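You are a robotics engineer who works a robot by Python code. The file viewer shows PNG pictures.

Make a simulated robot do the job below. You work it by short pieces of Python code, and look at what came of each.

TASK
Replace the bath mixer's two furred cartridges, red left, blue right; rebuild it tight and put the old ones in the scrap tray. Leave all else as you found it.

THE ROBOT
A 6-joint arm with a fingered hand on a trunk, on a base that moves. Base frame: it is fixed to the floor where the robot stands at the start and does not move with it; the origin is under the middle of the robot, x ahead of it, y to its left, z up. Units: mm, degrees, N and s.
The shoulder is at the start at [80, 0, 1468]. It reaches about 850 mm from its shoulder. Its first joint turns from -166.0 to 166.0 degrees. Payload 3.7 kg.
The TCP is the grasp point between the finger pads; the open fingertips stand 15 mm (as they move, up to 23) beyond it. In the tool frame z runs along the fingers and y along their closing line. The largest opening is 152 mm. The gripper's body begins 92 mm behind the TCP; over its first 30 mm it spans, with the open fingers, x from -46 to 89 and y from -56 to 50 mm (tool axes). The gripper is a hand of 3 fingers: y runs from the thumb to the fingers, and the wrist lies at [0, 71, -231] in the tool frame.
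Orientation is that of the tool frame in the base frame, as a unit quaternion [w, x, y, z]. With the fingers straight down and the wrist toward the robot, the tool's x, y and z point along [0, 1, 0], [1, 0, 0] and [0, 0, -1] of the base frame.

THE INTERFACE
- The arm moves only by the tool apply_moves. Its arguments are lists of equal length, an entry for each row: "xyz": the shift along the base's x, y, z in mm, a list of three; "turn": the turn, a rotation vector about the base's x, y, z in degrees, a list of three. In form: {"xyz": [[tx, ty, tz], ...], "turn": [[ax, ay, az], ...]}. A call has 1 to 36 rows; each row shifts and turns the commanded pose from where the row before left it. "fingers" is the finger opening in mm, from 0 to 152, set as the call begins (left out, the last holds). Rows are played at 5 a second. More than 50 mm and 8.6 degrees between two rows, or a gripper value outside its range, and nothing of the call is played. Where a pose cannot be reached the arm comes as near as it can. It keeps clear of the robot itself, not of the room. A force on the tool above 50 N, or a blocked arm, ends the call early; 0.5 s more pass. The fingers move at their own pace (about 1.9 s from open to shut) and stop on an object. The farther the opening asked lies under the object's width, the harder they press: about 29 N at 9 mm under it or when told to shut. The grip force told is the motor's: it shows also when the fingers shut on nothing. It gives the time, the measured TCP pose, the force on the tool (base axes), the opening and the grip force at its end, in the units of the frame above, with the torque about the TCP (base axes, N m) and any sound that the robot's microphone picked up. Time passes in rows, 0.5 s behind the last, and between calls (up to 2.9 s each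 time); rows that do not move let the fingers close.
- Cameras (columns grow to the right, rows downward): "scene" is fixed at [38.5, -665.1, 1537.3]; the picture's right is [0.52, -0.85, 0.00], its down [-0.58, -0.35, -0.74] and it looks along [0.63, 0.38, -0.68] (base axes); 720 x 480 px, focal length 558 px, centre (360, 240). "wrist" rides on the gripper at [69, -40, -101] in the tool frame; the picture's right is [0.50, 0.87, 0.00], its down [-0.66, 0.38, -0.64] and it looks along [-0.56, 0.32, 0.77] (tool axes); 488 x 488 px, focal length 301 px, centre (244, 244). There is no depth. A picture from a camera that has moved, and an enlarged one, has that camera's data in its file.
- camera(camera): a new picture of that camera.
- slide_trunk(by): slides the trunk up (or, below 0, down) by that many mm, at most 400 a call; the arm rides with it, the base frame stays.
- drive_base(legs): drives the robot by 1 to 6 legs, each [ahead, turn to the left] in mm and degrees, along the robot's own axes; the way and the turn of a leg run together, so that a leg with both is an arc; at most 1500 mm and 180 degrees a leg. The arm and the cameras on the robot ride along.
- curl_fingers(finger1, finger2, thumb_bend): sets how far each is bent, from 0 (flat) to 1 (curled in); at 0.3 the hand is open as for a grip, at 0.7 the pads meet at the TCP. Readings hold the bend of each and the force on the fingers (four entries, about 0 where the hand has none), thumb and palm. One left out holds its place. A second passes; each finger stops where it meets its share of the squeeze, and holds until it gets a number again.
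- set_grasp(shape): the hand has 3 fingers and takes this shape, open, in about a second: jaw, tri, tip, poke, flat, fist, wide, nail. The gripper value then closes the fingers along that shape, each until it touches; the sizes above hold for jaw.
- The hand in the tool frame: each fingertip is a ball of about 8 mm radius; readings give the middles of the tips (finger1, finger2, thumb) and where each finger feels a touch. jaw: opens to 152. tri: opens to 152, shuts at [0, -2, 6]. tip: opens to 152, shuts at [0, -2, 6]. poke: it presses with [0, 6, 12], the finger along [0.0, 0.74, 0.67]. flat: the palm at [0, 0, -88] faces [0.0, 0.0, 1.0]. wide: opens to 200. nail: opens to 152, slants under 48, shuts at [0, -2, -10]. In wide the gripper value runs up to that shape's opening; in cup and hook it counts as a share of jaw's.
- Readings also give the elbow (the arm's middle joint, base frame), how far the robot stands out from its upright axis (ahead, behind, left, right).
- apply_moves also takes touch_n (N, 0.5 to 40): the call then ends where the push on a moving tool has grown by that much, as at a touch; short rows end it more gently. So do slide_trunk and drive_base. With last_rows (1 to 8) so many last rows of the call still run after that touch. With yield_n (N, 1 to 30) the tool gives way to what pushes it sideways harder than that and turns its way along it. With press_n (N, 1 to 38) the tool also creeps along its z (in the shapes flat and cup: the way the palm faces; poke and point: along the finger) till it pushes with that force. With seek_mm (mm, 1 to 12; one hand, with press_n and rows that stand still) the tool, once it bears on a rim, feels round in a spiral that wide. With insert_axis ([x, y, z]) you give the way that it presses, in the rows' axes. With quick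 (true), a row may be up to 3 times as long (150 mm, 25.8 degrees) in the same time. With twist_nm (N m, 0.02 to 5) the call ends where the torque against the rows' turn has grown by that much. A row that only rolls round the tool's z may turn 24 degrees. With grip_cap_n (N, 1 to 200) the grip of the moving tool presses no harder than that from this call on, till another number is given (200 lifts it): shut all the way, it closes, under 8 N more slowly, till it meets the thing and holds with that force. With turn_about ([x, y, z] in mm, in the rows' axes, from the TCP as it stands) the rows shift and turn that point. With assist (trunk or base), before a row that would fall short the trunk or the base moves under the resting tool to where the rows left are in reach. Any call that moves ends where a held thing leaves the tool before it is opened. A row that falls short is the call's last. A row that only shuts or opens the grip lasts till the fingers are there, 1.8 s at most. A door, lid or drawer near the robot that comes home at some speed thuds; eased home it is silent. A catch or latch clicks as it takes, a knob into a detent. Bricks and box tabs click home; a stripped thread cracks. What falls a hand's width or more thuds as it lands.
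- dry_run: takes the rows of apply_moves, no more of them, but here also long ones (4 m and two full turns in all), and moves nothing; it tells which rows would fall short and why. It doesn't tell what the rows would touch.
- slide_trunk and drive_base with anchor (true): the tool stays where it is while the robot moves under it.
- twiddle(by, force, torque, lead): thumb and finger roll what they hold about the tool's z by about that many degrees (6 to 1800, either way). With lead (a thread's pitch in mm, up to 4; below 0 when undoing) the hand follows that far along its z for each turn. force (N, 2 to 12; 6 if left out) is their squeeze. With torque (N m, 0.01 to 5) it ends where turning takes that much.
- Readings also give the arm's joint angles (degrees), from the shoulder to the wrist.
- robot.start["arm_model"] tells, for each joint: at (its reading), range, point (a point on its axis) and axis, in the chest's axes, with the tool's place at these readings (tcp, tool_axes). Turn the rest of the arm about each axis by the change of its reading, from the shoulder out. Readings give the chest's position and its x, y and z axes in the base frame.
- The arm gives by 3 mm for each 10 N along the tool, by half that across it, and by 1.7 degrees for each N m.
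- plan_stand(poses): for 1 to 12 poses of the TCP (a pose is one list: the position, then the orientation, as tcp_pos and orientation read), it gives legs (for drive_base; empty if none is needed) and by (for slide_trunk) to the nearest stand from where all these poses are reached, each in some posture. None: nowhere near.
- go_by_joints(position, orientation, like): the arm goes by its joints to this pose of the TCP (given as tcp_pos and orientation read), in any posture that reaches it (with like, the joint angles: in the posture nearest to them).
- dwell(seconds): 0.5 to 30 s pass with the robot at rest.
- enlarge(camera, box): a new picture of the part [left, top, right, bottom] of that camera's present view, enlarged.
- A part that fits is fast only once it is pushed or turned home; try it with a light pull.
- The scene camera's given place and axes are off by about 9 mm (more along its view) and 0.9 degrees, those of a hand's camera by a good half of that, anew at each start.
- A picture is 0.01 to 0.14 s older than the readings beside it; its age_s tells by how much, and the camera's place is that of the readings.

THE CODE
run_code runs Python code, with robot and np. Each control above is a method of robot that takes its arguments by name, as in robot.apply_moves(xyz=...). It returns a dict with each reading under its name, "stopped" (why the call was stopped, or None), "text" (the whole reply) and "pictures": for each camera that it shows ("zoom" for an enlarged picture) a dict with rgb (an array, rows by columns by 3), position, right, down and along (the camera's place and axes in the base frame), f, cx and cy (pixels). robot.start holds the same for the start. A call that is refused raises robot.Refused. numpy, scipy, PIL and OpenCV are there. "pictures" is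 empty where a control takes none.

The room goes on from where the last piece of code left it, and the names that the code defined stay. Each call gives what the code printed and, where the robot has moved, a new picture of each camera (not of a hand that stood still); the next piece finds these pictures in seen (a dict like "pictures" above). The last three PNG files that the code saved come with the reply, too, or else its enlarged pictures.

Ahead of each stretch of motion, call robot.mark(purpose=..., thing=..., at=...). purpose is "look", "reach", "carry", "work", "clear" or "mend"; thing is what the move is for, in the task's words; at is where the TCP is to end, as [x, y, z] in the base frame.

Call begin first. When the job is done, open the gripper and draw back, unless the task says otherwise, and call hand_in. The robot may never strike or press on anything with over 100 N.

Request:
begin()

```text
The code runs in /workdir/runs/start0.
t: 0.0
tcp_pos: [324.4, -50.3, 798.3]
orientation: [0.0, 0.707, 0.707, 0.0]
wrist_force: [-0.5, 0.5, 0.5]
moment: [-0.01, -0.01, -0.03]
gripper_width: 152.0
grip_force: 0.1
shape: jaw
bend: [0.3, 0.3, 0.3]
finger forces: [0.0, 0.1, 0.0, 0.0, 0.0, 0.0]
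fingertips: [[73.5, 41.5, 5.9], [-73.1, 41.3, 6.0], [0.2, -83.6, 6.5]]
joint angles: [9.1, 7.1, 0.0, 67.0, -6.3, -113.6, -9.5]
elbow: [153.0, -11.0, 1131.9]
trunk travel left (down, up): [-829.0, 11.0]
robot x, y, heading: [-2.3, -1.1, 0.0]
stands out: [450.0, 268.0, 304.0, 304.0]
chest position: [-0.4, 0.3, 1468.0]
chest axes: [[1.0, 0.0, 0.0], [0.0, 1.0, 0.0], [0.0, 0.0, 1.0]]
at 0 s; pictures: scene, wrist
```

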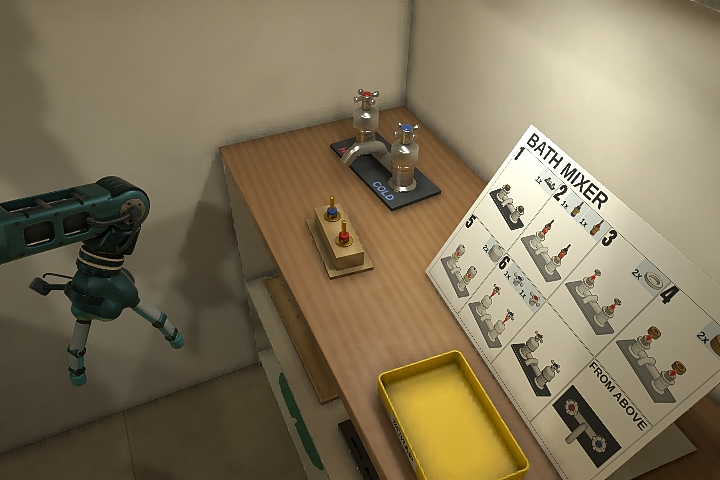

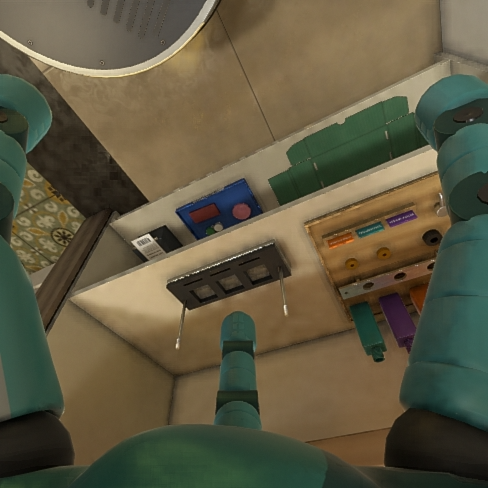

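```python
from PIL import Image
import json
print(robot.start.keys())
print(robot.start['arm_model'])
def save(p,name): Image.fromarray(p['rgb']).save(name)
r=robot.enlarge(camera='scene',box=[420,110,720,480]); save(r['pictures']['zoom'],'a.png')
print({k:v for k,v in r['pictures']['zoom'].items() if k!='rgb'}, r['pictures']['zoom']['rgb'].shape)
r=robot.enlarge(camera='scene',box=[310,75,460,225]); save(r['pictures']['zoom'],'b.png')
r=robot.enlarge(camera='scene',box=[290,180,400,290]); save(r['pictures']['zoom'],'c.png')
print({k:v for k,v in robot.start['pictures']['scene'].items() if k!='rgb'})
```

```text
dict_keys(['stopped', 'text', 't', 'tcp_pos', 'orientation', 'wrist_force', 'moment', 'gripper_width', 'grip_force', 'shape', 'bend', 'finger forces', 'fingertips', 'joint angles', 'elbow', 'trunk travel left (down, up)', 'robot x, y, heading', 'stands out', 'chest position', 'chest axes', 'pictures', 'arm_model'])
{'at': [9.11, 7.11, 0.0, 67.03, -6.33, -113.63, -9.51], 'range': [[-164.0, 164.0], [-66.0, 124.0], [0.0, 0.0], [2.0, 147.0], [-164.0, 164.0], [-115.0, 55.0], [-172.0, 172.0]], 'point': [[80.0, 0.0, 98.3], [80.0, 0.0, 0.0], [92.5, -2.0, -101.6], [156.1, -12.2, -334.3], [226.2, -23.4, -390.9], [395.2, -50.5, -439.5], [350.2, -50.5, -493.2]], 'axis': [[0.0, 0.0, -1.0], [-0.1583, -0.9874, 0.0], [0.0, 0.0, 0.0], [-0.1583, -0.9874, 0.0], [0.9498, -0.1523, -0.2732], [-0.1276, -0.9861, 0.1061], [-0.6423, 0.0006, -0.7664]], 'slides': [False, False, False, False, False, False, False], 'tcp': [324.6, -50.4, -670.1], 'tool_axes': [[0.0009, 1.0, 0.0001], [1.0, -0.0009, 0.0006], [0.0006, 0.0001, -1.0]]}
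{'position': array([  38.5, -665.1, 1537.3]), 'right': array([ 0.522 , -0.8529,  0.    ]), 'down': array([-0.578 , -0.3537, -0.7354]), 'along': array([ 0.6273,  0.3839, -0.6776]), 'f': 723.9, 'cx': 253.0, 'cy': 168.6, 'age_s': 0.038} (480, 720, 3)
{'position': array([  38.5, -665.1, 1537.3]), 'right': array([ 0.522 , -0.8529,  0.    ]), 'down': array([-0.578 , -0.3537, -0.7354]), 'along': array([ 0.6273,  0.3839, -0.6776]), 'f': 558.0, 'cx': 360.0, 'cy': 240.0, 'age_s': 0.038}
at 0 s; pictures: a.png, b.png, c.png
```

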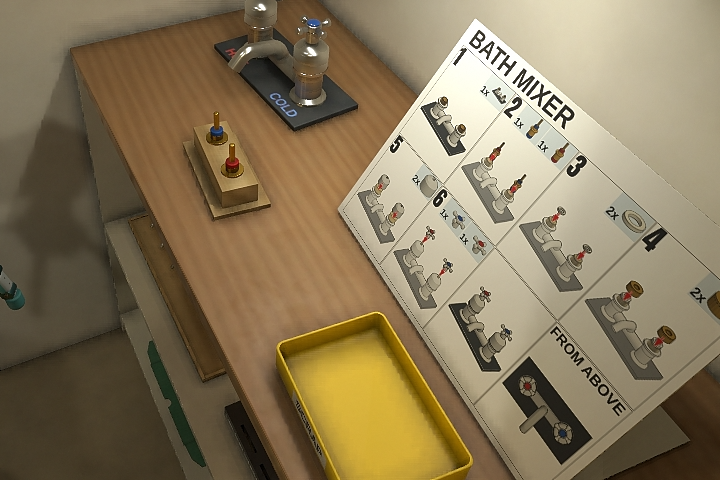

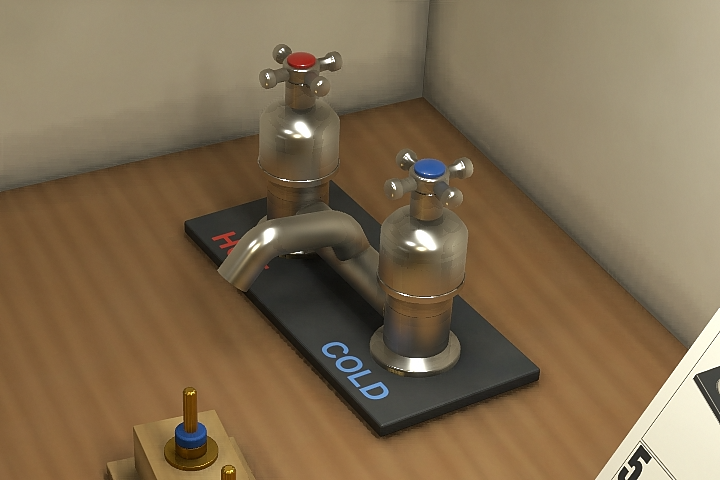

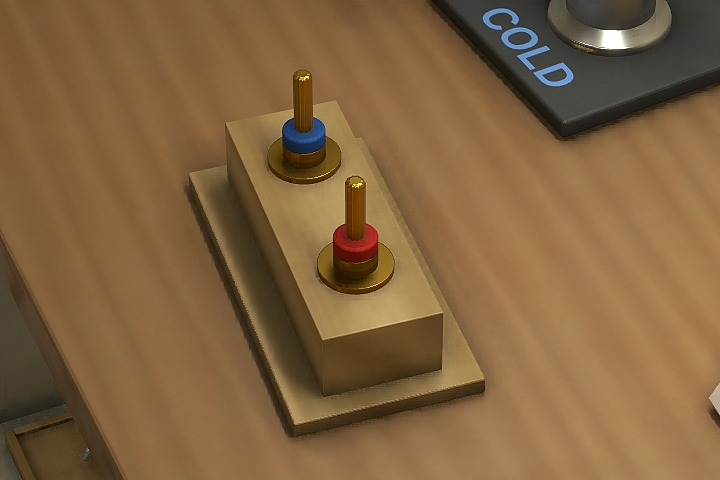

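```python
r=robot.enlarge(camera='scene',box=[480,150,630,280]); save(r['pictures']['zoom'],'a.png')
r=robot.enlarge(camera='scene',box=[555,245,720,410]); save(r['pictures']['zoom'],'b.png')
r=robot.enlarge(camera='scene',box=[425,230,585,405]); save(r['pictures']['zoom'],'c.png')
```

```text
at 0 s; pictures: a.png, b.png, c.png
```

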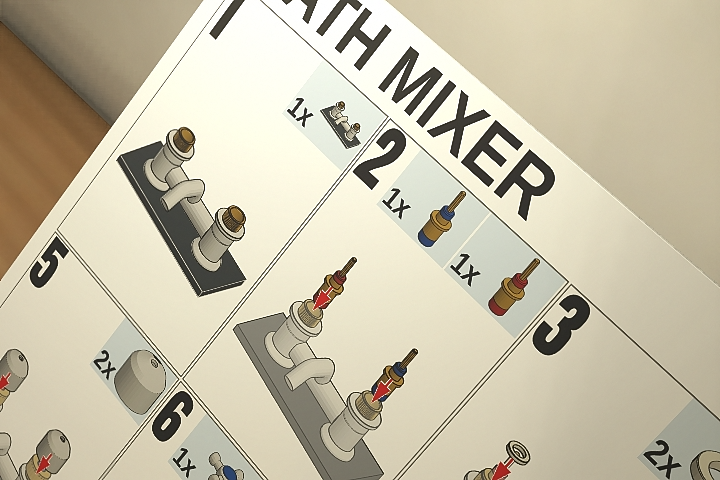

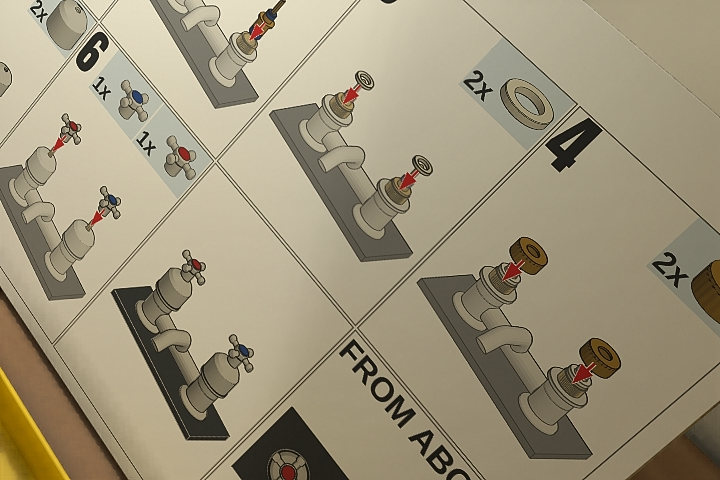

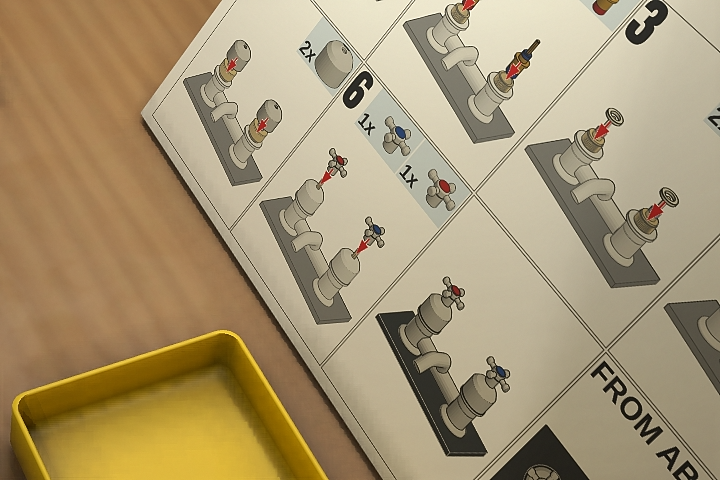

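```python
r=robot.enlarge(camera='scene',box=[535,370,655,480]); save(r['pictures']['zoom'],'a.png')
r=robot.enlarge(camera='scene',box=[610,300,720,400]); save(r['pictures']['zoom'],'b.png')
r=robot.enlarge(camera='scene',box=[505,185,625,265]); save(r['pictures']['zoom'],'c.png')
```

```text
at 0 s; pictures: a.png, b.png, c.png
```

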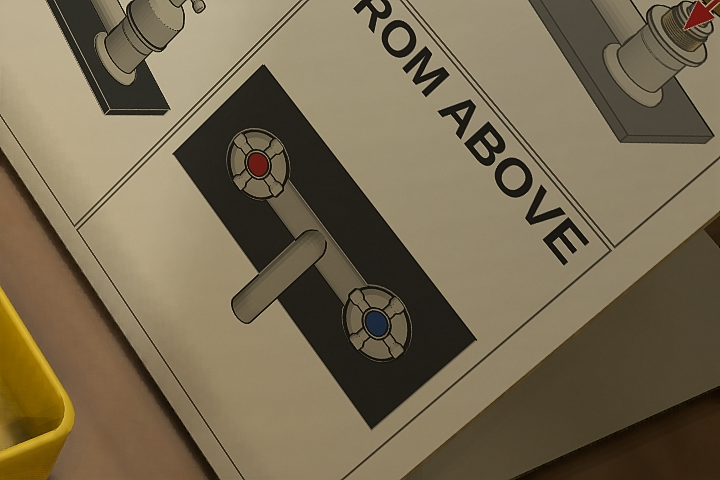

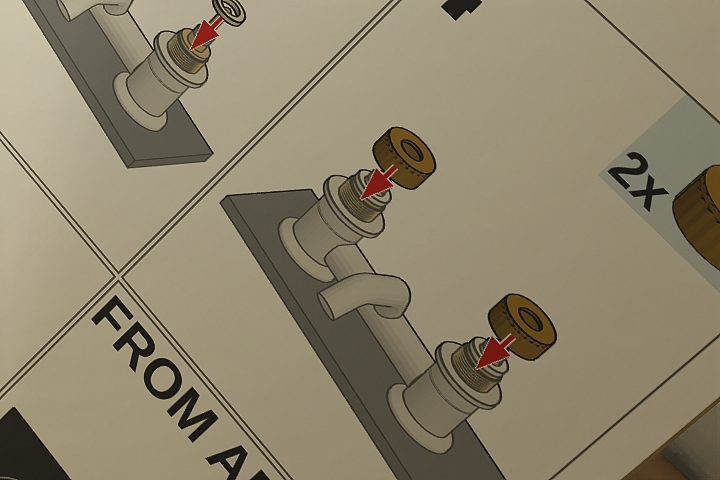

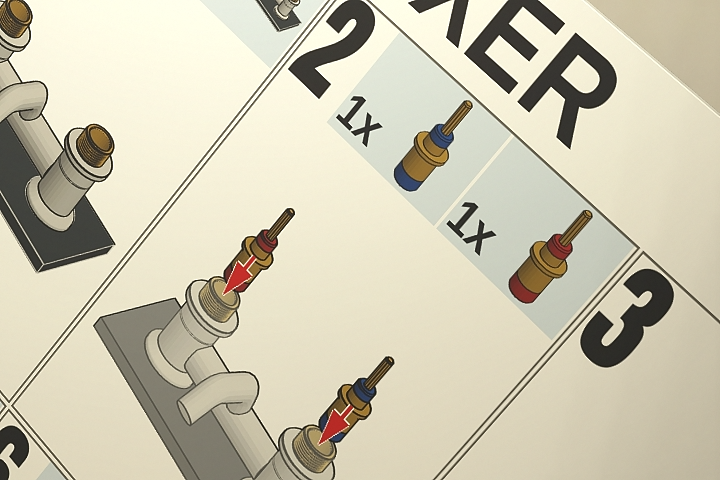

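```python
r=robot.enlarge(camera='scene',box=[320,80,440,160]); save(r['pictures']['zoom'],'a.png'); zA=r['pictures']['zoom']
r=robot.enlarge(camera='scene',box=[340,120,460,200]); save(r['pictures']['zoom'],'b.png'); zB=r['pictures']['zoom']
r=robot.enlarge(camera='scene',box=[340,340,550,480]); save(r['pictures']['zoom'],'c.png'); zC=r['pictures']['zoom']
for z in (zA,zB,zC): print(z['f'],z['cx'],z['cy'])
```

```text
3347.9 240.0 960.0
3347.9 120.0 720.0
1913.1 68.6 -342.9
at 0 s; pictures: a.png, b.png, c.png
```

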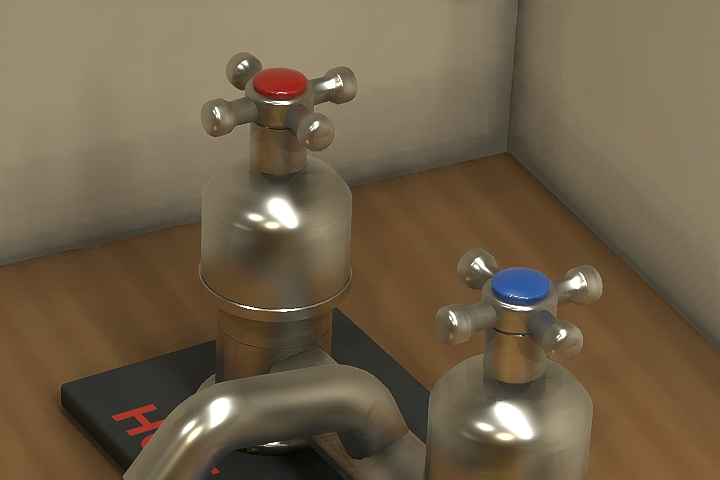

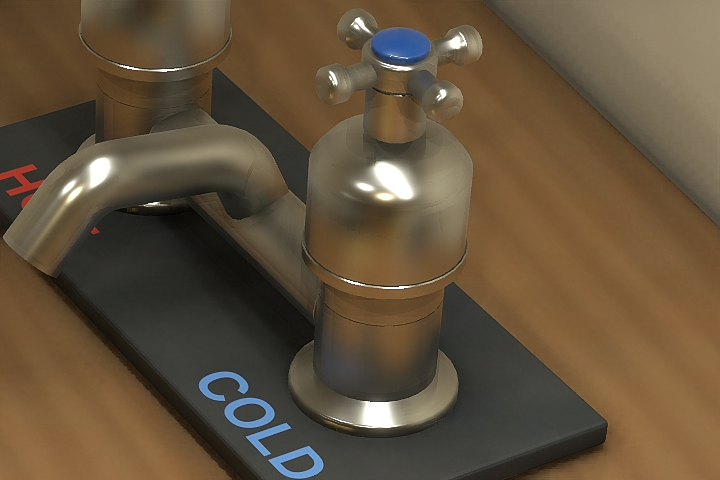

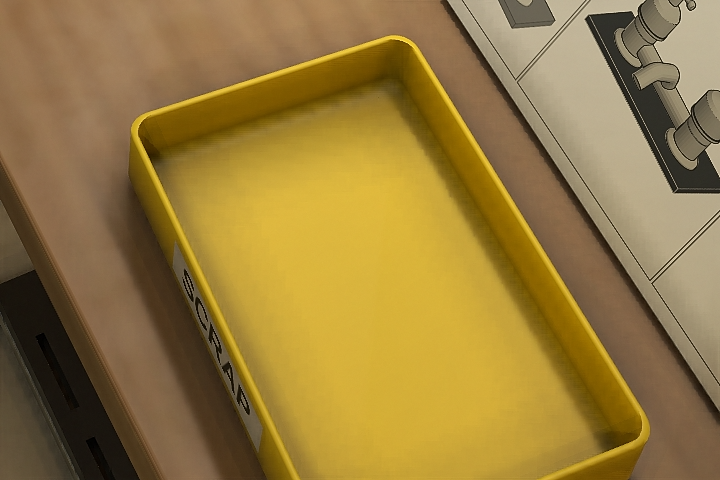

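```python
S=robot.start['pictures']['scene']; W0=robot.start['pictures']['wrist']
def ray(p,u,v):
    d=np.array(p['along'])+np.array(p['right'])*(u-p['cx'])/p['f']+np.array(p['down'])*(v-p['cy'])/p['f']
    return np.array(p['position'],float), d/np.linalg.norm(d)
def hit(p,u,v,val,ax=2):
    o,d=ray(p,u,v); return o+d*(val-o[ax])/d[ax]
def proj(p,X):
    X=np.array(X,float)-np.array(p['position']); z=X@np.array(p['along'])
    return np.array([p['cx']+p['f']*(X@np.array(p['right']))/z, p['cy']+p['f']*(X@np.array(p['down']))/z])
def tri(obs):
    A=np.zeros((3,3));b=np.zeros(3)
    for p,u,v in obs:
        o,d=ray(p,u,v);M=np.eye(3)-np.outer(d,d);A+=M;b+=M@o
    X=np.linalg.solve(A,b)
    return X,[np.round(proj(p,X)-[u,v],1) for p,u,v in obs]
np.set_printoptions(precision=1,suppress=True)
print('floor',hit(S,0,455,0),hit(S,125,411,0),hit(S,255,365,0))
for z in (800,850,900,950):
    print(z,[hit(S,*q,z) for q in [(220,147),(405,107),(390,480),(403,186),(335,235),(450,410)]])
print({k:v for k,v in W0.items() if k!='rgb'})
Image.fromarray(S['rgb']).resize((1440,960),Image.LANCZOS).save('a.png')
Image.fromarray(W0['rgb']).resize((976,976),Image.LANCZOS).save('b.png')
```

```text
floor [147.  611.3   0. ] [430.6 415.5   0. ] [767.8 183.8   0. ]
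800 [array([825.8, 207.4, 800. ]), array([1223.3,  -78.8,  800. ]), array([ 340.2, -527.2,  800. ]), array([ 918.1, -236.6,  800. ]), array([ 707.8, -197.8,  800. ]), array([ 476.3, -551.8,  800. ])]
850 [array([772.4, 148.3, 850. ]), array([1142.9, -118.6,  850. ]), array([ 319.8, -536.5,  850. ]), array([ 858.4, -265.7,  850. ]), array([ 662.4, -229.5,  850. ]), array([ 446.6, -559.5,  850. ])]
900 [array([719. ,  89.1, 900. ]), array([1062.6, -158.3,  900. ]), array([ 299.3, -545.9,  900. ]), array([ 798.8, -294.8,  900. ]), array([ 617. , -261.2,  900. ]), array([ 416.9, -567.2,  900. ])]
950 [array([665.6,  29.9, 950. ]), array([ 982.2, -198.1,  950. ]), array([ 278.9, -555.2,  950. ]), array([ 739.1, -323.8,  950. ]), array([ 571.6, -292.9,  950. ]), array([ 387.2, -574.8,  950. ])]
{'position': array([285. ,  20.4, 898.2]), 'right': array([0.9, 0.5, 0. ]), 'down': array([ 0.4, -0.7,  0.6]), 'along': array([ 0.3, -0.6, -0.8]), 'f': 301.3, 'cx': 244.0, 'cy': 244.0, 'age_s': 0.042}
at 0 s; pictures: a.png, b.png
```

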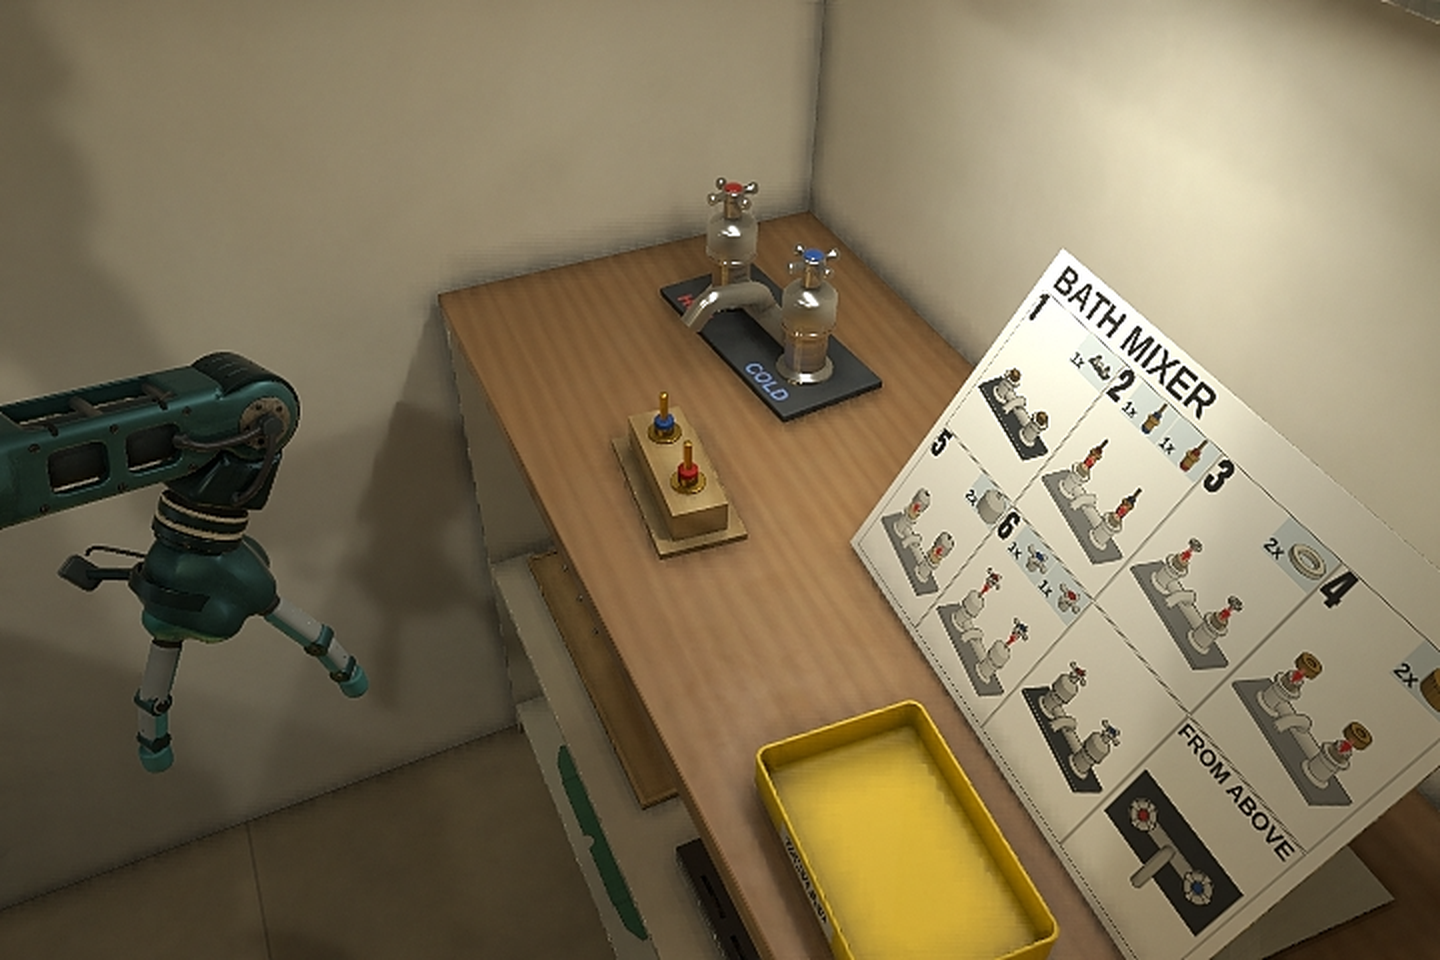

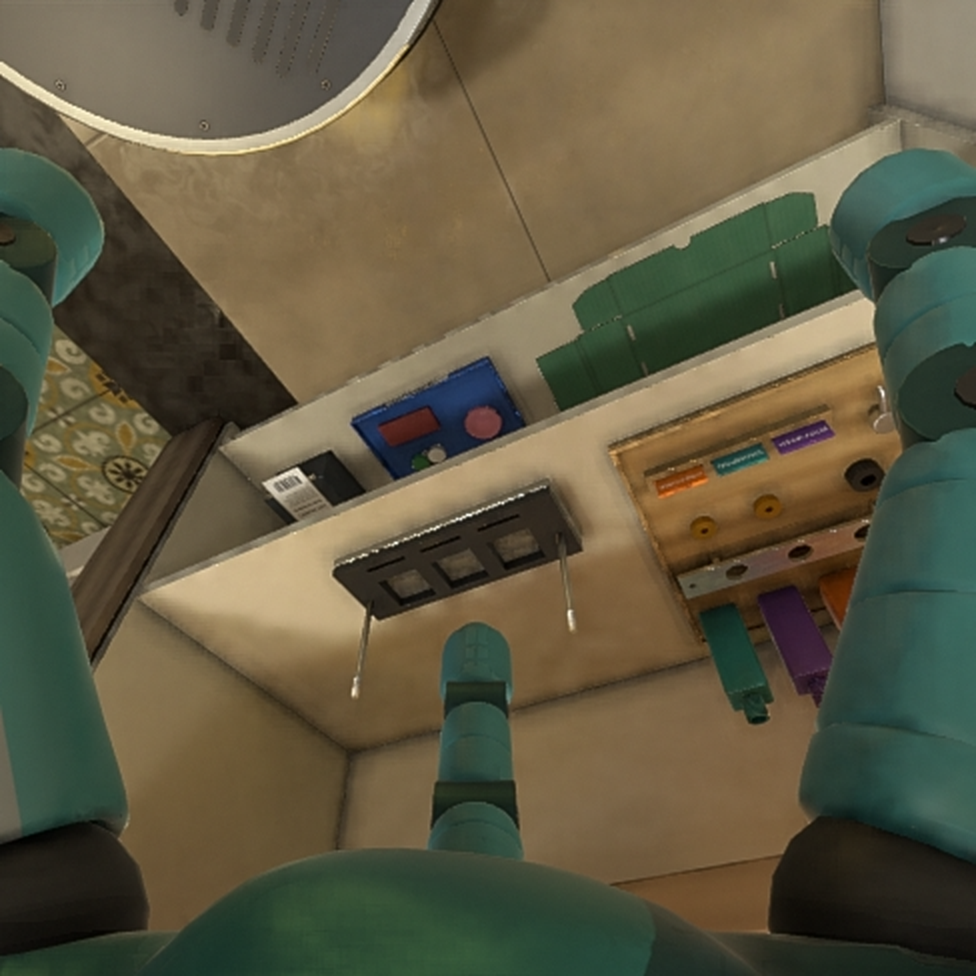

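```python
r=robot.enlarge(camera='scene',box=[200,260,350,400]); save(r['pictures']['zoom'],'a.png'); zA=r['pictures']['zoom']
r=robot.enlarge(camera='scene',box=[190,120,290,200]); save(r['pictures']['zoom'],'b.png'); zB=r['pictures']['zoom']
from scipy.spatial.transform import Rotation as Rot
from scipy.optimize import least_squares
AM=robot.start['arm_model']
at=np.array(AM['at']);rng=np.array(AM['range']);PT=np.array(AM['point']);AX=np.array(AM['axis'])
T0=np.array(AM['tcp']);R0=np.array(AM['tool_axes']).T
def fk(q,full=False):
    R=np.eye(3);t=np.zeros(3);pts=[]
    for i in range(7):
        pts.append(R@PT[i]+t)
        if i==2: continue
        Ri=Rot.from_rotvec(AX[i]/np.linalg.norm(AX[i])*np.radians(q[i]-at[i])).as_matrix()
        t=t+R@(PT[i]-Ri@PT[i]);R=R@Ri
    if full: return R@T0+t,R@R0,np.array(pts)
    return R@T0+t,R@R0
def Rdown(yaw):  # yaw of tool y in degrees
    c,s=np.cos(np.radians(yaw)),np.sin(np.radians(yaw))
    y=np.array([c,s,0]);z=np.array([0,0,-1.]);return np.column_stack([np.cross(y,z),y,z])
idx=[0,1,3,4,5,6]
def ik(p,R,q0):
    def f(x):
        q=np.zeros(7);q[idx]=x;pp,RR=fk(q)
        return np.r_[pp-p,Rot.from_matrix(RR@R.T).as_rotvec()*200]
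    x0=np.clip(np.array(q0)[idx],rng[idx,0]+1e-3,rng[idx,1]-1e-3)
    s=least_squares(f,x0,bounds=(rng[idx,0],rng[idx,1]),max_nfev=60)
    q=np.zeros(7);q[idx]=s.x;return q,np.linalg.norm(s.fun)
for dist in (400,500,560,620):
  for dz in (-600,-450,-300):
    out=[]
    q=at.copy()
    for yaw in (0,30,60,90,120,150):
        q,e=ik(np.array([80+dist,0,dz]),Rdown(yaw),q)
        out.append(f"{yaw}:{'ok' if e<1 else int(e)} {np.round(q[idx]).astype(int).tolist() if e<1 else ''}")
    print(dist,dz,*out,sep=' | ')
```

```text
400 | -600 | 0:ok [0, 37, 33, 0, -111, 0] | 30:ok [-4, 34, 39, -17, -110, -26] | 60:ok [-8, 28, 52, -31, -104, -53] | 90:ok [-10, 20, 64, -39, -92, -79] | 120:ok [-10, 13, 75, -38, -75, -105] | 150:ok [-6, 7, 82, -26, -59, -136]
400 | -450 | 0:56  | 30:58  | 60:72  | 90:92  | 120:115  | 150:136 
400 | -300 | 0:211  | 30:189  | 60:132  | 90:73  | 120:28  | 150:4 
500 | -600 | 0:48  | 30:44  | 60:31  | 90:13  | 120:5  | 150:23 
500 | -450 | 0:2  | 30:ok [-4, 68, 2, -17, -106, -26] | 60:14  | 90:34  | 120:58  | 150:77 
500 | -300 | 0:67  | 30:51  | 60:38  | 90:60  | 120:83  | 150:102 
560 | -600 | 0:83  | 30:78  | 60:66  | 90:48  | 120:28  | 150:11 
560 | -450 | 0:38  | 30:33  | 60:19  | 90:ok [-7, 66, 6, -40, -81, -73] | 120:21  | 150:40 
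560 | -300 | 0:34  | 30:17  | 60:ok [-6, 82, 2, -33, -108, -58] | 90:22  | 120:45  | 150:64 
620 | -600 | 0:119  | 30:115  | 60:102  | 90:85  | 120:66  | 150:51 
620 | -450 | 0:75  | 30:70  | 60:56  | 90:36  | 120:13  | 150:1 
620 | -300 | 0:56  | 30:50  | 60:35  | 90:13  | 120:7  | 150:26
at 0 s; pictures: a.png, b.png
```

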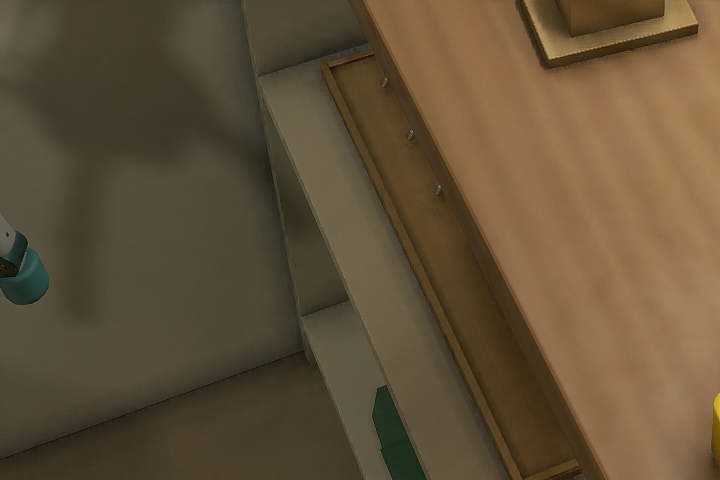

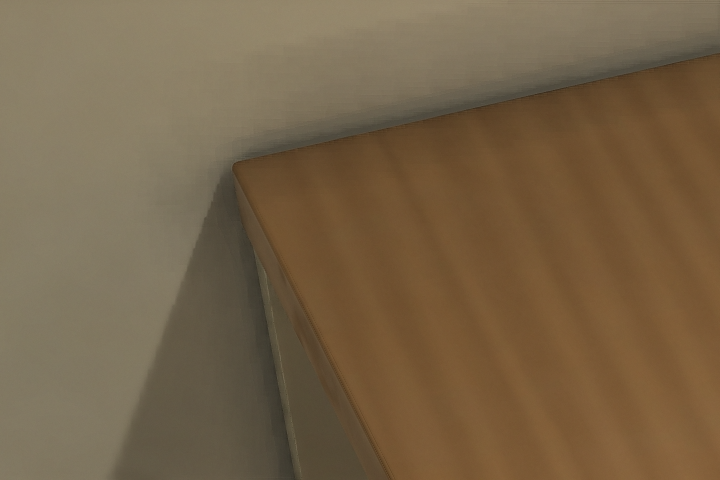

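```python
def seedq(yaw):
    return [np.array([0,a,0,b,-np.sign(yaw)*30*abs(np.sin(np.radians(yaw))),-110+0.5*abs(yaw),-0.9*yaw]) for a,b in ((20,70),(50,50),(10,110))]
def ikb(p,yaw):
    best=None
    for q0 in seedq(yaw):
        q,e=ik(p,Rdown(yaw),q0)
        if best is None or e<best[1]: best=(q,e)
        if e<0.5: break
    return best
def marg(q): return np.min(np.minimum(q[idx]-rng[idx,0],rng[idx,1]-q[idx]))
for yaw in (90,120,140,160):
    print('yaw',yaw)
    for dz in (-650,-600,-550,-500,-450,-400,-350,-300,-250):
        row=[]
        for dist in (300,350,400,450,500,550,600,650):
            q,e=ikb(np.array([80+dist,0,dz]),yaw)
            row.append(f"{marg(q):4.0f}" if e<1 else '   -')
        print(dz,*row)
print(hit(zA,306,360,0), hit(W0,442,52,0))
for uv in [(0,32),(50,64),(100,76),(150,66),(200,25),(218,0)]:
    print([hit(W0,*uv,z) for z in (100,200,300)])
```

```text
yaw 90
-650   25   28   34    -    -    -    -    -
-600   16   19   23   30    -    -    -    -
-550    7   10   14   20   30    -    -    -
-500    -    2    6   11   18    -    -    -
-450    -    -    -    4   10   22    -    -
-400    -    -    -    -    3   12    -    -
-350    -    -    -    -    -    6    -    -
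-300    -    -    -    -    -    0   11    -
-250    -    -    -    -    -    -   12    -
yaw 120
-650   43   45   49   36    -    -    -    -
-600   34   36   40   44   33    -    -    -
-550   26   28   31   35   41    -    -    -
-500   17   19   22   26   32   41    -    -
-450    8   11   14   19   24   32    -    -
-400    -    3    6   11   17   24   36    -
-350    -    -    -    4   10   17   28    -
-300    -    -    -    -    4   11   22    -
-250    -    -    -    -    -    6   16    -
yaw 140
-650   56   54   55   47    -    -    -    -
-600   47   47   47   49   46    -    -    -
-550   36   40   41   42   45   38    -    -
-500   27   30   33   36   39   43    -    -
-450   18   20   23   27   33   37   39    -
-400    8   11   14   19   24   31   38    -
-350    -    1    5   11   17   24   34    -
-300    -    -    -    3   10   17   27   27
-250    -    -    -    -    3   11   21   32
yaw 160
-650   29   28   28   30   24    -    -    -
-600   24   23   22   23   26    -    -    -
-550   20   19   18   19   20   23    -    -
-500   16   15   15   16   17   19   24    -
-450   13   12   12   13   14   15   18    -
-400    9    9   10   10   11   13   15   11
-350    1    5    7    8    9   11   13   17
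-300    -    -    0    5    7    9   11   15
-250    -    -    -    -    5    7   10   13
[775.  171.9   0. ] [780.7 167.9   0. ]
[array([-139.6, -303.7,  100. ]), array([ -86.4, -263.1,  200. ]), array([ -33.2, -222.5,  300. ])]
[array([ -37. , -314.5,  100. ]), array([   3.4, -272.5,  200. ]), array([  43.7, -230.6,  300. ])]
[array([  68.5, -282.1,  100. ]), array([  95.6, -244.2,  200. ]), array([ 122.7, -206.3,  300. ])]
[array([ 163.9, -203.5,  100. ]), array([ 179.1, -175.5,  200. ]), array([ 194.2, -147.4,  300. ])]
[array([232. , -75.6, 100. ]), array([238.6, -63.6, 200. ]), array([245.3, -51.6, 300. ])]
[array([246.7, -19. , 100. ]), array([251.5, -14.1, 200. ]), array([256.3,  -9.1, 300. ])]
at 0 s; pictures: none, as the robot has not moved
```

```python
def zoom(cam,box,name=None):
    p=robot.enlarge(camera=cam,box=[int(b) for b in box])['pictures']['zoom']
    if name: save(p,name)
    return p
zT=zoom('scene',[320,80,440,160]); zB=zoom('scene',[340,120,460,200]); zM=zoom('scene',[310,75,460,225]); zS=zoom('scene',[290,180,400,290]); zC=zoom('scene',[340,340,550,480])
ZT=845
th=np.radians(-34.0); EA=np.array([np.cos(th),np.sin(th),0]);EN=np.array([-np.sin(th),np.cos(th),0])
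def an(X): return np.array([X@EA,X@EN,X[2]])
print('plate',[an(hit(zM,*q,ZT+8)) for q in [(185,221),(381,427),(539,369)]])
c=hit(zB,373,388,ZT+10);print('cold foot',c,an(c))
def vert(p,u,v,xy):
    o,d=ray(p,u,v);t=((np.array(xy[:2])-o[:2])@d[:2])/(d[:2]@d[:2]);return o+t*d
top=vert(zB,401,45,c);print('cold top',top,an(top))
print('ring',vert(zB,384,248,c),'neck bottom',vert(zB,394,128,c))
h=hit(zT,280,82,top[2]);print('hot top',h,an(h))
sc=np.dot(top-S['position'],S['along'])/zB['f'];print('mm/px',sc)
print('shroud d',163*sc,'neck d',61*sc,'hub d',74*sc,'ball d',38*sc)
for q in [(333,83),(442,100),(464,44),(356,28)]: 
    X=hit(zB,*q,top[2]-8)-top; print(an(X),np.hypot(*X[:2]),np.degrees(np.arctan2(X[1],X[0])))
for q in [(218,118),(315,131),(340,84),(243,70)]: 
    X=hit(zT,*q,top[2]-8)-h; print(an(X),np.hypot(*X[:2]),np.degrees(np.arctan2(X[1],X[0])))
print('stand base',[an(hit(zS,*q,ZT+6)) for q in [(189,173),(293,426),(484,380)]])
b=hit(zS,323,395,ZT+6); tt=vert(zS,323,340,b);print('stand top',tt)
for q,q2 in [((304,158),(302,73)),((356,264),(355,180))]:
    X=hit(zS,*q,tt[2]+2);print(X,an(X),vert(zS,*q2,X))
print('tray',[an(hit(zC,*q,ZT+40)) for q in [(130,118),(403,33),(652,437)]])
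print('sheet',[an(hit(S,*q,ZT)) for q in [(426,272),(560,480)]], 'front edge',[an(hit(S,*q,ZT)) for q in [(220,147),(390,480)]], an(hit(S,405,107,ZT)))
zoom('scene',[545,190,615,240],'a.png')
```

```text
plate [array([783. , 459.8, 853. ]), array([804.9, 202.2, 853. ]), array([920.8, 212.1, 853. ])]
cold foot [ 855.5 -265.1  855. ] [857.5 258.7 855. ]
cold top [ 856.3 -266.8  987.7] [859.1 257.7 987.7]
ring [ 855.8 -265.7  911.8] neck bottom [ 856.1 -266.3  957.5]
hot top [ 928.7 -136.2  987.7] [846.1 406.4 987.7]
mm/px 0.31015941721616824
shroud d 50.555985006235424 neck d 18.919724450186262 hub d 22.95179687399645 ball d 11.786057854214393
[-23.    0.5  -8. ] 23.025534643442473 144.63557534579988
[  3. -22.  -8.] 22.241534589288044 -116.16382877069076
[24.9  3.8 -8. ] 25.229112672658307 -25.4400763227021
[-1.5 26.4 -8. ] 26.427348509639916 59.35820893277761
[-23.3  -0.4  -8. ] 23.26249323922583 147.03339126192316
[  2.8 -22.   -8. ] 22.21618026034595 -116.86796404002084
[24.6  3.8 -8. ] 24.866333365880493 -25.226758304567987
[-1.6 26.7 -8. ] 26.73097149422448 59.370217749398705
stand base [array([643.5, 241.9, 851. ]), array([627.4,  83.6, 851. ]), array([705.5,  75.5, 851. ])]
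stand top [ 587.5 -282.9  881.2]
[ 672.  -218.2  883.2] [679.1 194.9 883.2] [ 672.4 -218.8  928. ]
[ 628.6 -271.7  883.2] [673.  126.2 883.2] [ 628.8 -272.1  927.1]
tray [array([ 607.4, -142.8,  885. ]), array([ 728.4, -152.7,  885. ]), array([ 716.2, -335.6,  885. ])]
sheet [array([785.5,  32.4, 845. ]), array([ 759.4, -352.2,  845. ])] front edge [array([558.6, 562.7, 845. ]), array([ 566.3, -264.1,  845. ])] [1018.3  548.6  845. ]
at 0 s; pictures: a.png
```

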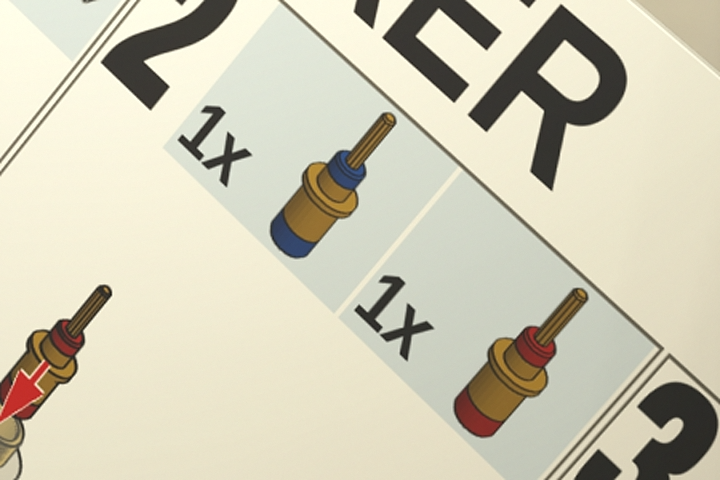

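```python
np.set_printoptions(precision=2,suppress=True,linewidth=160)
def quat2R(q): return Rot.from_quat([q[1],q[2],q[3],q[0]]).as_matrix()
def XY(a,n,z=0): return a*EA+n*EN+np.array([0,0,z])
class St: pass
st=St(); st.r=robot.start; st.p=np.array(robot.start['tcp_pos'],float); st.psi=0.0; st.log=[]
def psi_of(r):
    R=quat2R(r['orientation']); return np.degrees(np.arctan2(R[1,1],R[0,1]))
def show(r,tag=''):
    R=quat2R(r['orientation'])
    print(tag,'t',r['t'],'stop',r['stopped'],'| tcp',r['tcp_pos'],'cmd',st.p,'psi %.1f'%psi_of(r),'tilt',np.degrees(R[:2,2]),'| F',r['wrist_force'],'M',r['moment'],'| w',r['gripper_width'],'g',r['grip_force'])
    known=('t:','tcp_pos','orientation','wrist_force','moment','gripper_width','grip_force','shape','bend','elbow','trunk travel','robot x','stands out','chest','joint angles')
    for l in r['text'].split('\n'):
        if not l.startswith(known): print('    ',l)
def path_rows(pts,psi1,v=42.0,rad=35.0,wmax=8.0,ease=2.5,psi_span=(0,1),vend=None):
    """rows along a polyline with rounded corners, eased at both ends"""
    P=[st.p.copy()]+[np.array(p,float) for p in pts]
    D=[P[0]]
    for i in range(1,len(P)-1):
        l0=np.linalg.norm(P[i]-P[i-1]);l1=np.linalg.norm(P[i+1]-P[i])
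        rr=rad[i-1] if hasattr(rad,'__len__') else rad
        r0=min(rr,l0*(0.5 if i>1 else 0.9));r1=min(rr*2,l1*(0.5 if i<len(P)-2 else 0.9))
        if i==len(P)-2 and i>1: r0=min(rr*2,l0*0.5);r1=min(rr,l1*0.9)
        A=P[i]+(P[i-1]-P[i])*r0/max(l0,1e-9);B=P[i]+(P[i+1]-P[i])*r1/max(l1,1e-9)
        for t in np.linspace(0,1,15): D.append((1-t)**2*A+2*t*(1-t)*P[i]+t*t*B)
    D.append(P[-1]);D=np.array(D)
    s=np.r_[0,np.cumsum(np.linalg.norm(np.diff(D,axis=0),axis=1))];L=s[-1]
    dpsi=psi1-st.psi
    for n in range(2,60):
        k=np.arange(n)+0.5
        w=np.minimum(1,np.minimum(k/ease,(n-k)/ease)); w=np.sin(w*np.pi/2)
        u=np.r_[0,np.cumsum(w)/w.sum()]
        f=np.clip((u-psi_span[0])/(psi_span[1]-psi_span[0]),0,1)
        if np.diff(u).max()*L<=v and np.diff(f).max()*abs(dpsi)<=wmax: break
    Q=np.column_stack([np.interp(u*L,s,D[:,j]) for j in range(3)]) if L>1e-6 else np.tile(P[0],(n+1,1))
    xyz=np.diff(Q,axis=0);turn=np.zeros((n,3));turn[:,2]=np.diff(f)*dpsi
    return xyz,turn
def play(xyz,turn=None,tag='',quiet=False,**kw):
    xyz=np.array(xyz,float); turn=np.zeros_like(xyz) if turn is None else np.array(turn,float)
    r=robot.apply_moves(xyz=xyz.round(3).tolist(),turn=turn.round(3).tolist(),**kw)
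    st.r=r;st.log.append((tag,r))
    if r['stopped'] or 'press_n' in kw or 'yield_n' in kw:
        st.p=np.array(r['tcp_pos'],float); st.psi+= (psi_of(r)-st.psi+180)%360-180
    else:
        st.p=st.p+xyz.sum(0); st.psi+=turn[:,2].sum()
    if not quiet: show(r,tag)
    return r
def go(pts,psi=None,tag='',fingers=None,kw={},**pk):
    xyz,turn=path_rows(pts,st.psi if psi is None else psi,**pk)
    k=dict(kw)
    if fingers is not None: k['fingers']=fingers
    return play(xyz,turn,tag,**k)
def dry(pts,psi=None,**pk):
    xyz,turn=path_rows(pts,st.psi if psi is None else psi,**pk)
    print(len(xyz),'rows',robot.dry_run(xyz=xyz.round(3).tolist(),turn=turn.round(3).tolist())['text'])
    return xyz,turn
def simpath(xyz,turn):
    q=np.array(st.r['joint angles'],float);p=st.p.copy();ps=st.psi
    C=np.array(st.r['chest position']);A=np.array(st.r['chest axes'])
    for d,t in zip(xyz,turn):
        p=p+d;ps+=t[2];q,e=ik(A@(p-C),A@Rdown(ps),q);print(p.round(),round(ps),q[idx].round(),round(e,1),round(marg(q)))
xyz,turn=dry([[400,-130,860],[540,-255,1075]],-149,rad=100); simpath(xyz,turn)
```

```text
21 rows would fall short: row 2, 3, 4, 5, 6, 7, 8, 9, 10, 11, 12, 13, 14, 15, 16, 17, 18, 19, 20, 21 (row 2: joint 5 at its end (1 is at the shoulder); short by 5.0 mm and 2.0 degrees; another posture of the arm reaches the last pose; with assist the robot looks for a place from which the rows are in reach)
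fingertips at the last pose, as now bent (base frame): [[541.0, -339.0, 1069.0], [467.0, -214.0, 1069.0], [612.0, -212.0, 1069.0]]
[328. -54. 802.] -2 [  10.    8.   67.   -6. -114.   -8.] 0.0 1
[339. -65. 810.] -9 [  13.   10.   66.   -3. -115.   -5.] 3.2 0
[351. -78. 821.] -16 [  16.   12.   63.    0. -115.    0.] 9.1 0
[364. -91. 833.] -24 [  19.   15.   61.    4. -115.    6.] 14.4 0
[ 376. -103.  845.] -32 [  21.   18.   58.    8. -115.   12.] 18.8 0
[ 387. -115.  859.] -40 [  23.   21.   56.   12. -115.   18.] 22.1 0
[ 399. -126.  872.] -47 [  25.   24.   54.   16. -115.   25.] 24.2 0
[ 410. -137.  887.] -55 [  27.   26.   55.   20. -115.   32.] 25.0 0
[ 422. -148.  901.] -63 [  29.   27.   57.   24. -115.   40.] 24.5 0
[ 433. -158.  916.] -71 [  30.   27.   60.   28. -115.   48.] 22.2 0
[ 444. -168.  931.] -78 [  32.   27.   63.   32. -115.   56.] 18.0 0
[ 455. -178.  946.] -86 [  33.   28.   66.   35. -115.   64.] 11.8 0
[ 465. -188.  962.] -94 [  34.   29.   69.   38. -115.   72.] 3.8 0
[ 476. -198.  977.] -102 [  35.   30.   71.   40. -114.   79.] 0.0 1
[ 487. -207.  993.] -109 [  36.   32.   72.   41. -111.   87.] 0.0 4
[ 497. -217. 1009.] -117 [  36.   33.   73.   42. -108.   94.] 0.0 7
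[ 508. -226. 1025.] -125 [  36.   34.   74.   42. -105.  101.] 0.0 10
[ 518. -235. 1041.] -133 [  36.   36.   75.   41. -102.  108.] 0.0 13
[ 528. -245. 1057.] -140 [ 36.  37.  76.  39. -99. 115.] 0.0 16
[ 537. -252. 1070.] -147 [ 36.  39.  76.  37. -97. 121.] 0.0 18
[ 540. -255. 1075.] -149 [ 36.  39.  76.  37. -96. 123.] 0.0 19
at 0 s; pictures: scene, wrist
```

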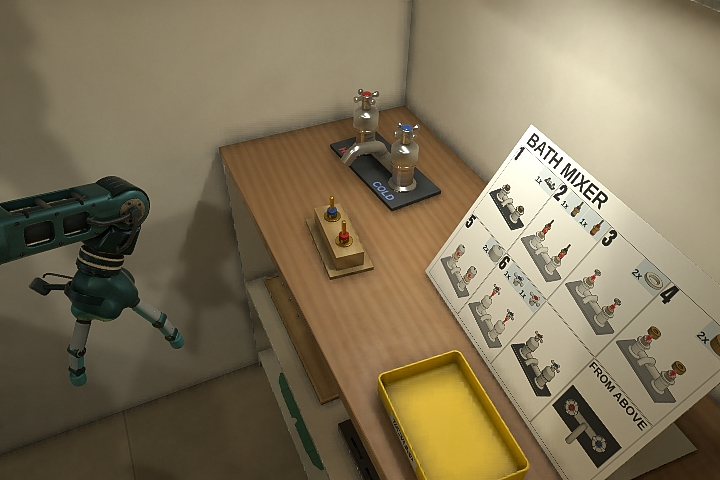

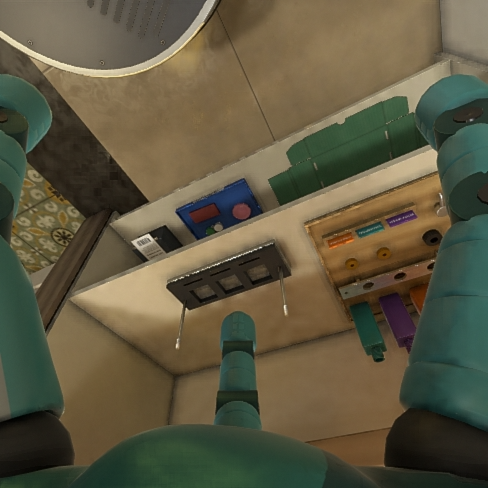

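```python
def sm(u,a,b): 
    t=np.clip((u-a)/(b-a),0,1); return t*t*(3-2*t)
n=23
k=np.arange(n)+0.5;w=np.sin(np.minimum(1,np.minimum(k/2.5,(n-k)/2.5))*np.pi/2);u=np.r_[0,np.cumsum(w)/w.sum()]
p0=st.p;p1=np.array([540,-255,1075.])
Q=np.column_stack([p0[0]+(p1[0]-p0[0])*u,p0[1]+(p1[1]-p0[1])*sm(u,0.25,1),p0[2]+(p1[2]-p0[2])*sm(u,0.22,1)])
xyz0=np.diff(Q,axis=0);turn0=np.zeros((n,3));turn0[:,2]=np.diff(u)*-149
print(robot.dry_run(xyz=xyz0.round(3).tolist(),turn=turn0.round(3).tolist())['text'])
simpath(xyz0,turn0)
print([ (round(q@EA),round(q[2])) for q in Q])
```

```text
every row is in reach
fingertips at the last pose, as now bent (base frame): [[542.0, -339.0, 1069.0], [468.0, -214.0, 1069.0], [613.0, -212.0, 1069.0]]
[328. -50. 798.] -2 [  10.    8.   66.   -5. -114.   -8.] 0.0 1
[336. -50. 798.] -8 [  10.   10.   64.   -2. -113.   -3.] 0.0 2
[346. -50. 798.] -15 [  12.   12.   61.    2. -113.    3.] 0.0 2
[356. -50. 798.] -22 [  13.   13.   58.    6. -111.    9.] 0.0 4
[366. -50. 798.] -29 [  14.   15.   56.   10. -110.   15.] 0.0 5
[376. -50. 799.] -36 [  15.   17.   54.   14. -108.   21.] 0.0 7
[387. -52. 804.] -43 [  16.   18.   53.   18. -107.   27.] 0.0 8
[397. -58. 815.] -50 [  17.   18.   55.   21. -107.   33.] 0.0 8
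[407. -67. 829.] -57 [  19.   18.   58.   25. -108.   39.] 0.0 7
[417. -80. 847.] -64 [  21.   19.   62.   28. -110.   45.] 0.0 5
[427. -95. 868.] -71 [  24.   20.   65.   30. -111.   52.] 0.0 4
[ 437. -112.  891.] -78 [  26.   21.   68.   33. -113.   59.] 0.0 2
[ 447. -131.  916.] -85 [  28.   22.   71.   36. -114.   66.] 0.0 1
[ 458. -150.  941.] -92 [  30.   24.   74.   38. -114.   73.] 0.0 1
[ 468. -169.  966.] -99 [  32.   26.   75.   40. -114.   79.] 0.0 1
[ 478. -188.  990.] -106 [  34.   29.   76.   42. -113.   86.] 0.0 2
[ 488. -205. 1012.] -113 [  35.   31.   77.   42. -112.   93.] 0.0 3
[ 498. -221. 1032.] -120 [  36.   34.   77.   43. -110.   99.] 0.0 5
[ 508. -235. 1049.] -127 [  37.   36.   77.   42. -107.  105.] 0.0 8
[ 518. -245. 1063.] -134 [  37.   38.   76.   41. -104.  111.] 0.0 11
[ 529. -252. 1071.] -141 [  37.   39.   76.   39. -100.  117.] 0.0 15
[ 537. -255. 1075.] -147 [ 36.  39.  76.  37. -97. 121.] 0.0 18
[ 540. -255. 1075.] -149 [ 36.  39.  76.  37. -96. 123.] 0.0 19
[(297, 798), (300, 798), (306, 798), (315, 798), (323, 798), (332, 798), (340, 799), (349, 804), (361, 815), (375, 829), (390, 847), (407, 868), (425, 891), (444, 916), (463, 941), (482, 966), (501, 990), (519, 1012), (537, 1032), (553, 1049), (567, 1063), (579, 1071), (588, 1075), (590, 1075)]
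at 0 s; pictures: scene, wrist
```

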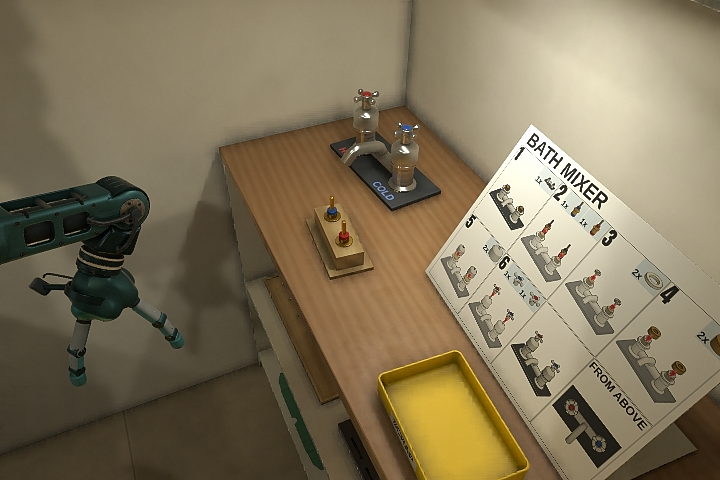

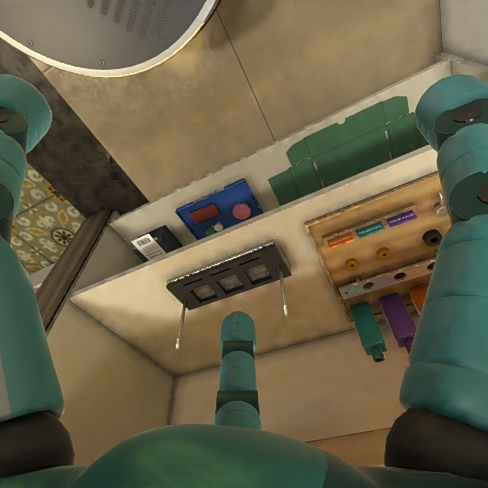

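```python
robot.mark(purpose='reach',thing='cold tap handle',at=[850,-255,1075])
r=robot.set_grasp(shape='tip'); print(r['fingertips'],r['bend'])
r=play(xyz0,turn0,'lift',fingers=80)
print(r['text']); P1=r['pictures']; R1=r
```

```text
[[73.5, 41.5, 5.9], [-73.1, 41.3, 6.0], [0.2, -83.6, 6.5]] [0.3, 0.3, 0.3]
lift t 5.9 stop None | tcp [541.4, -254.7, 1075.1] cmd [ 540. -255. 1075.] psi -149.2 tilt [ 0. -0.] | F [-0.4, 0.1, -0.5] M [-0.04, -0.05, -0.01] | w 79.6 g 0.1
     finger forces: [0.1, 0.0, 0.0, 0.0, 0.1, 0.0]
     fingertips: [[42.0, 24.4, 5.9], [-42.9, 23.5, 5.5], [0.0, -47.9, 6.5]]
     joints allow a turn about the tool's z of: [50.0, -40.0]
t: 5.9
tcp_pos: [541.4, -254.7, 1075.1]
orientation: [0.0, 0.87, -0.494, 0.0]
wrist_force: [-0.4, 0.1, -0.5]
moment: [-0.04, -0.05, -0.01]
gripper_width: 79.6
grip_force: 0.1
shape: tip
bend: [0.49, 0.49, 0.49]
finger forces: [0.1, 0.0, 0.0, 0.0, 0.1, 0.0]
fingertips: [[42.0, 24.4, 5.9], [-42.9, 23.5, 5.5], [0.0, -47.9, 6.5]]
joint angles: [36.0, 39.3, 0.0, 75.8, 36.4, -95.6, 123.3]
elbow: [275.9, -142.9, 1226.7]
joints allow a turn about the tool's z of: [50.0, -40.0]
trunk travel left (down, up): [-829.0, 11.0]
robot x, y, heading: [-2.3, -1.1, 0.0]
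stands out: [639.0, 268.0, 304.0, 350.0]
chest position: [-0.3, 0.3, 1468.0]
chest axes: [[1.0, 0.0, -0.0001], [0.0, 1.0, 0.0], [0.0001, 0.0, 1.0]]
at 6 s; pictures: scene, wrist
```

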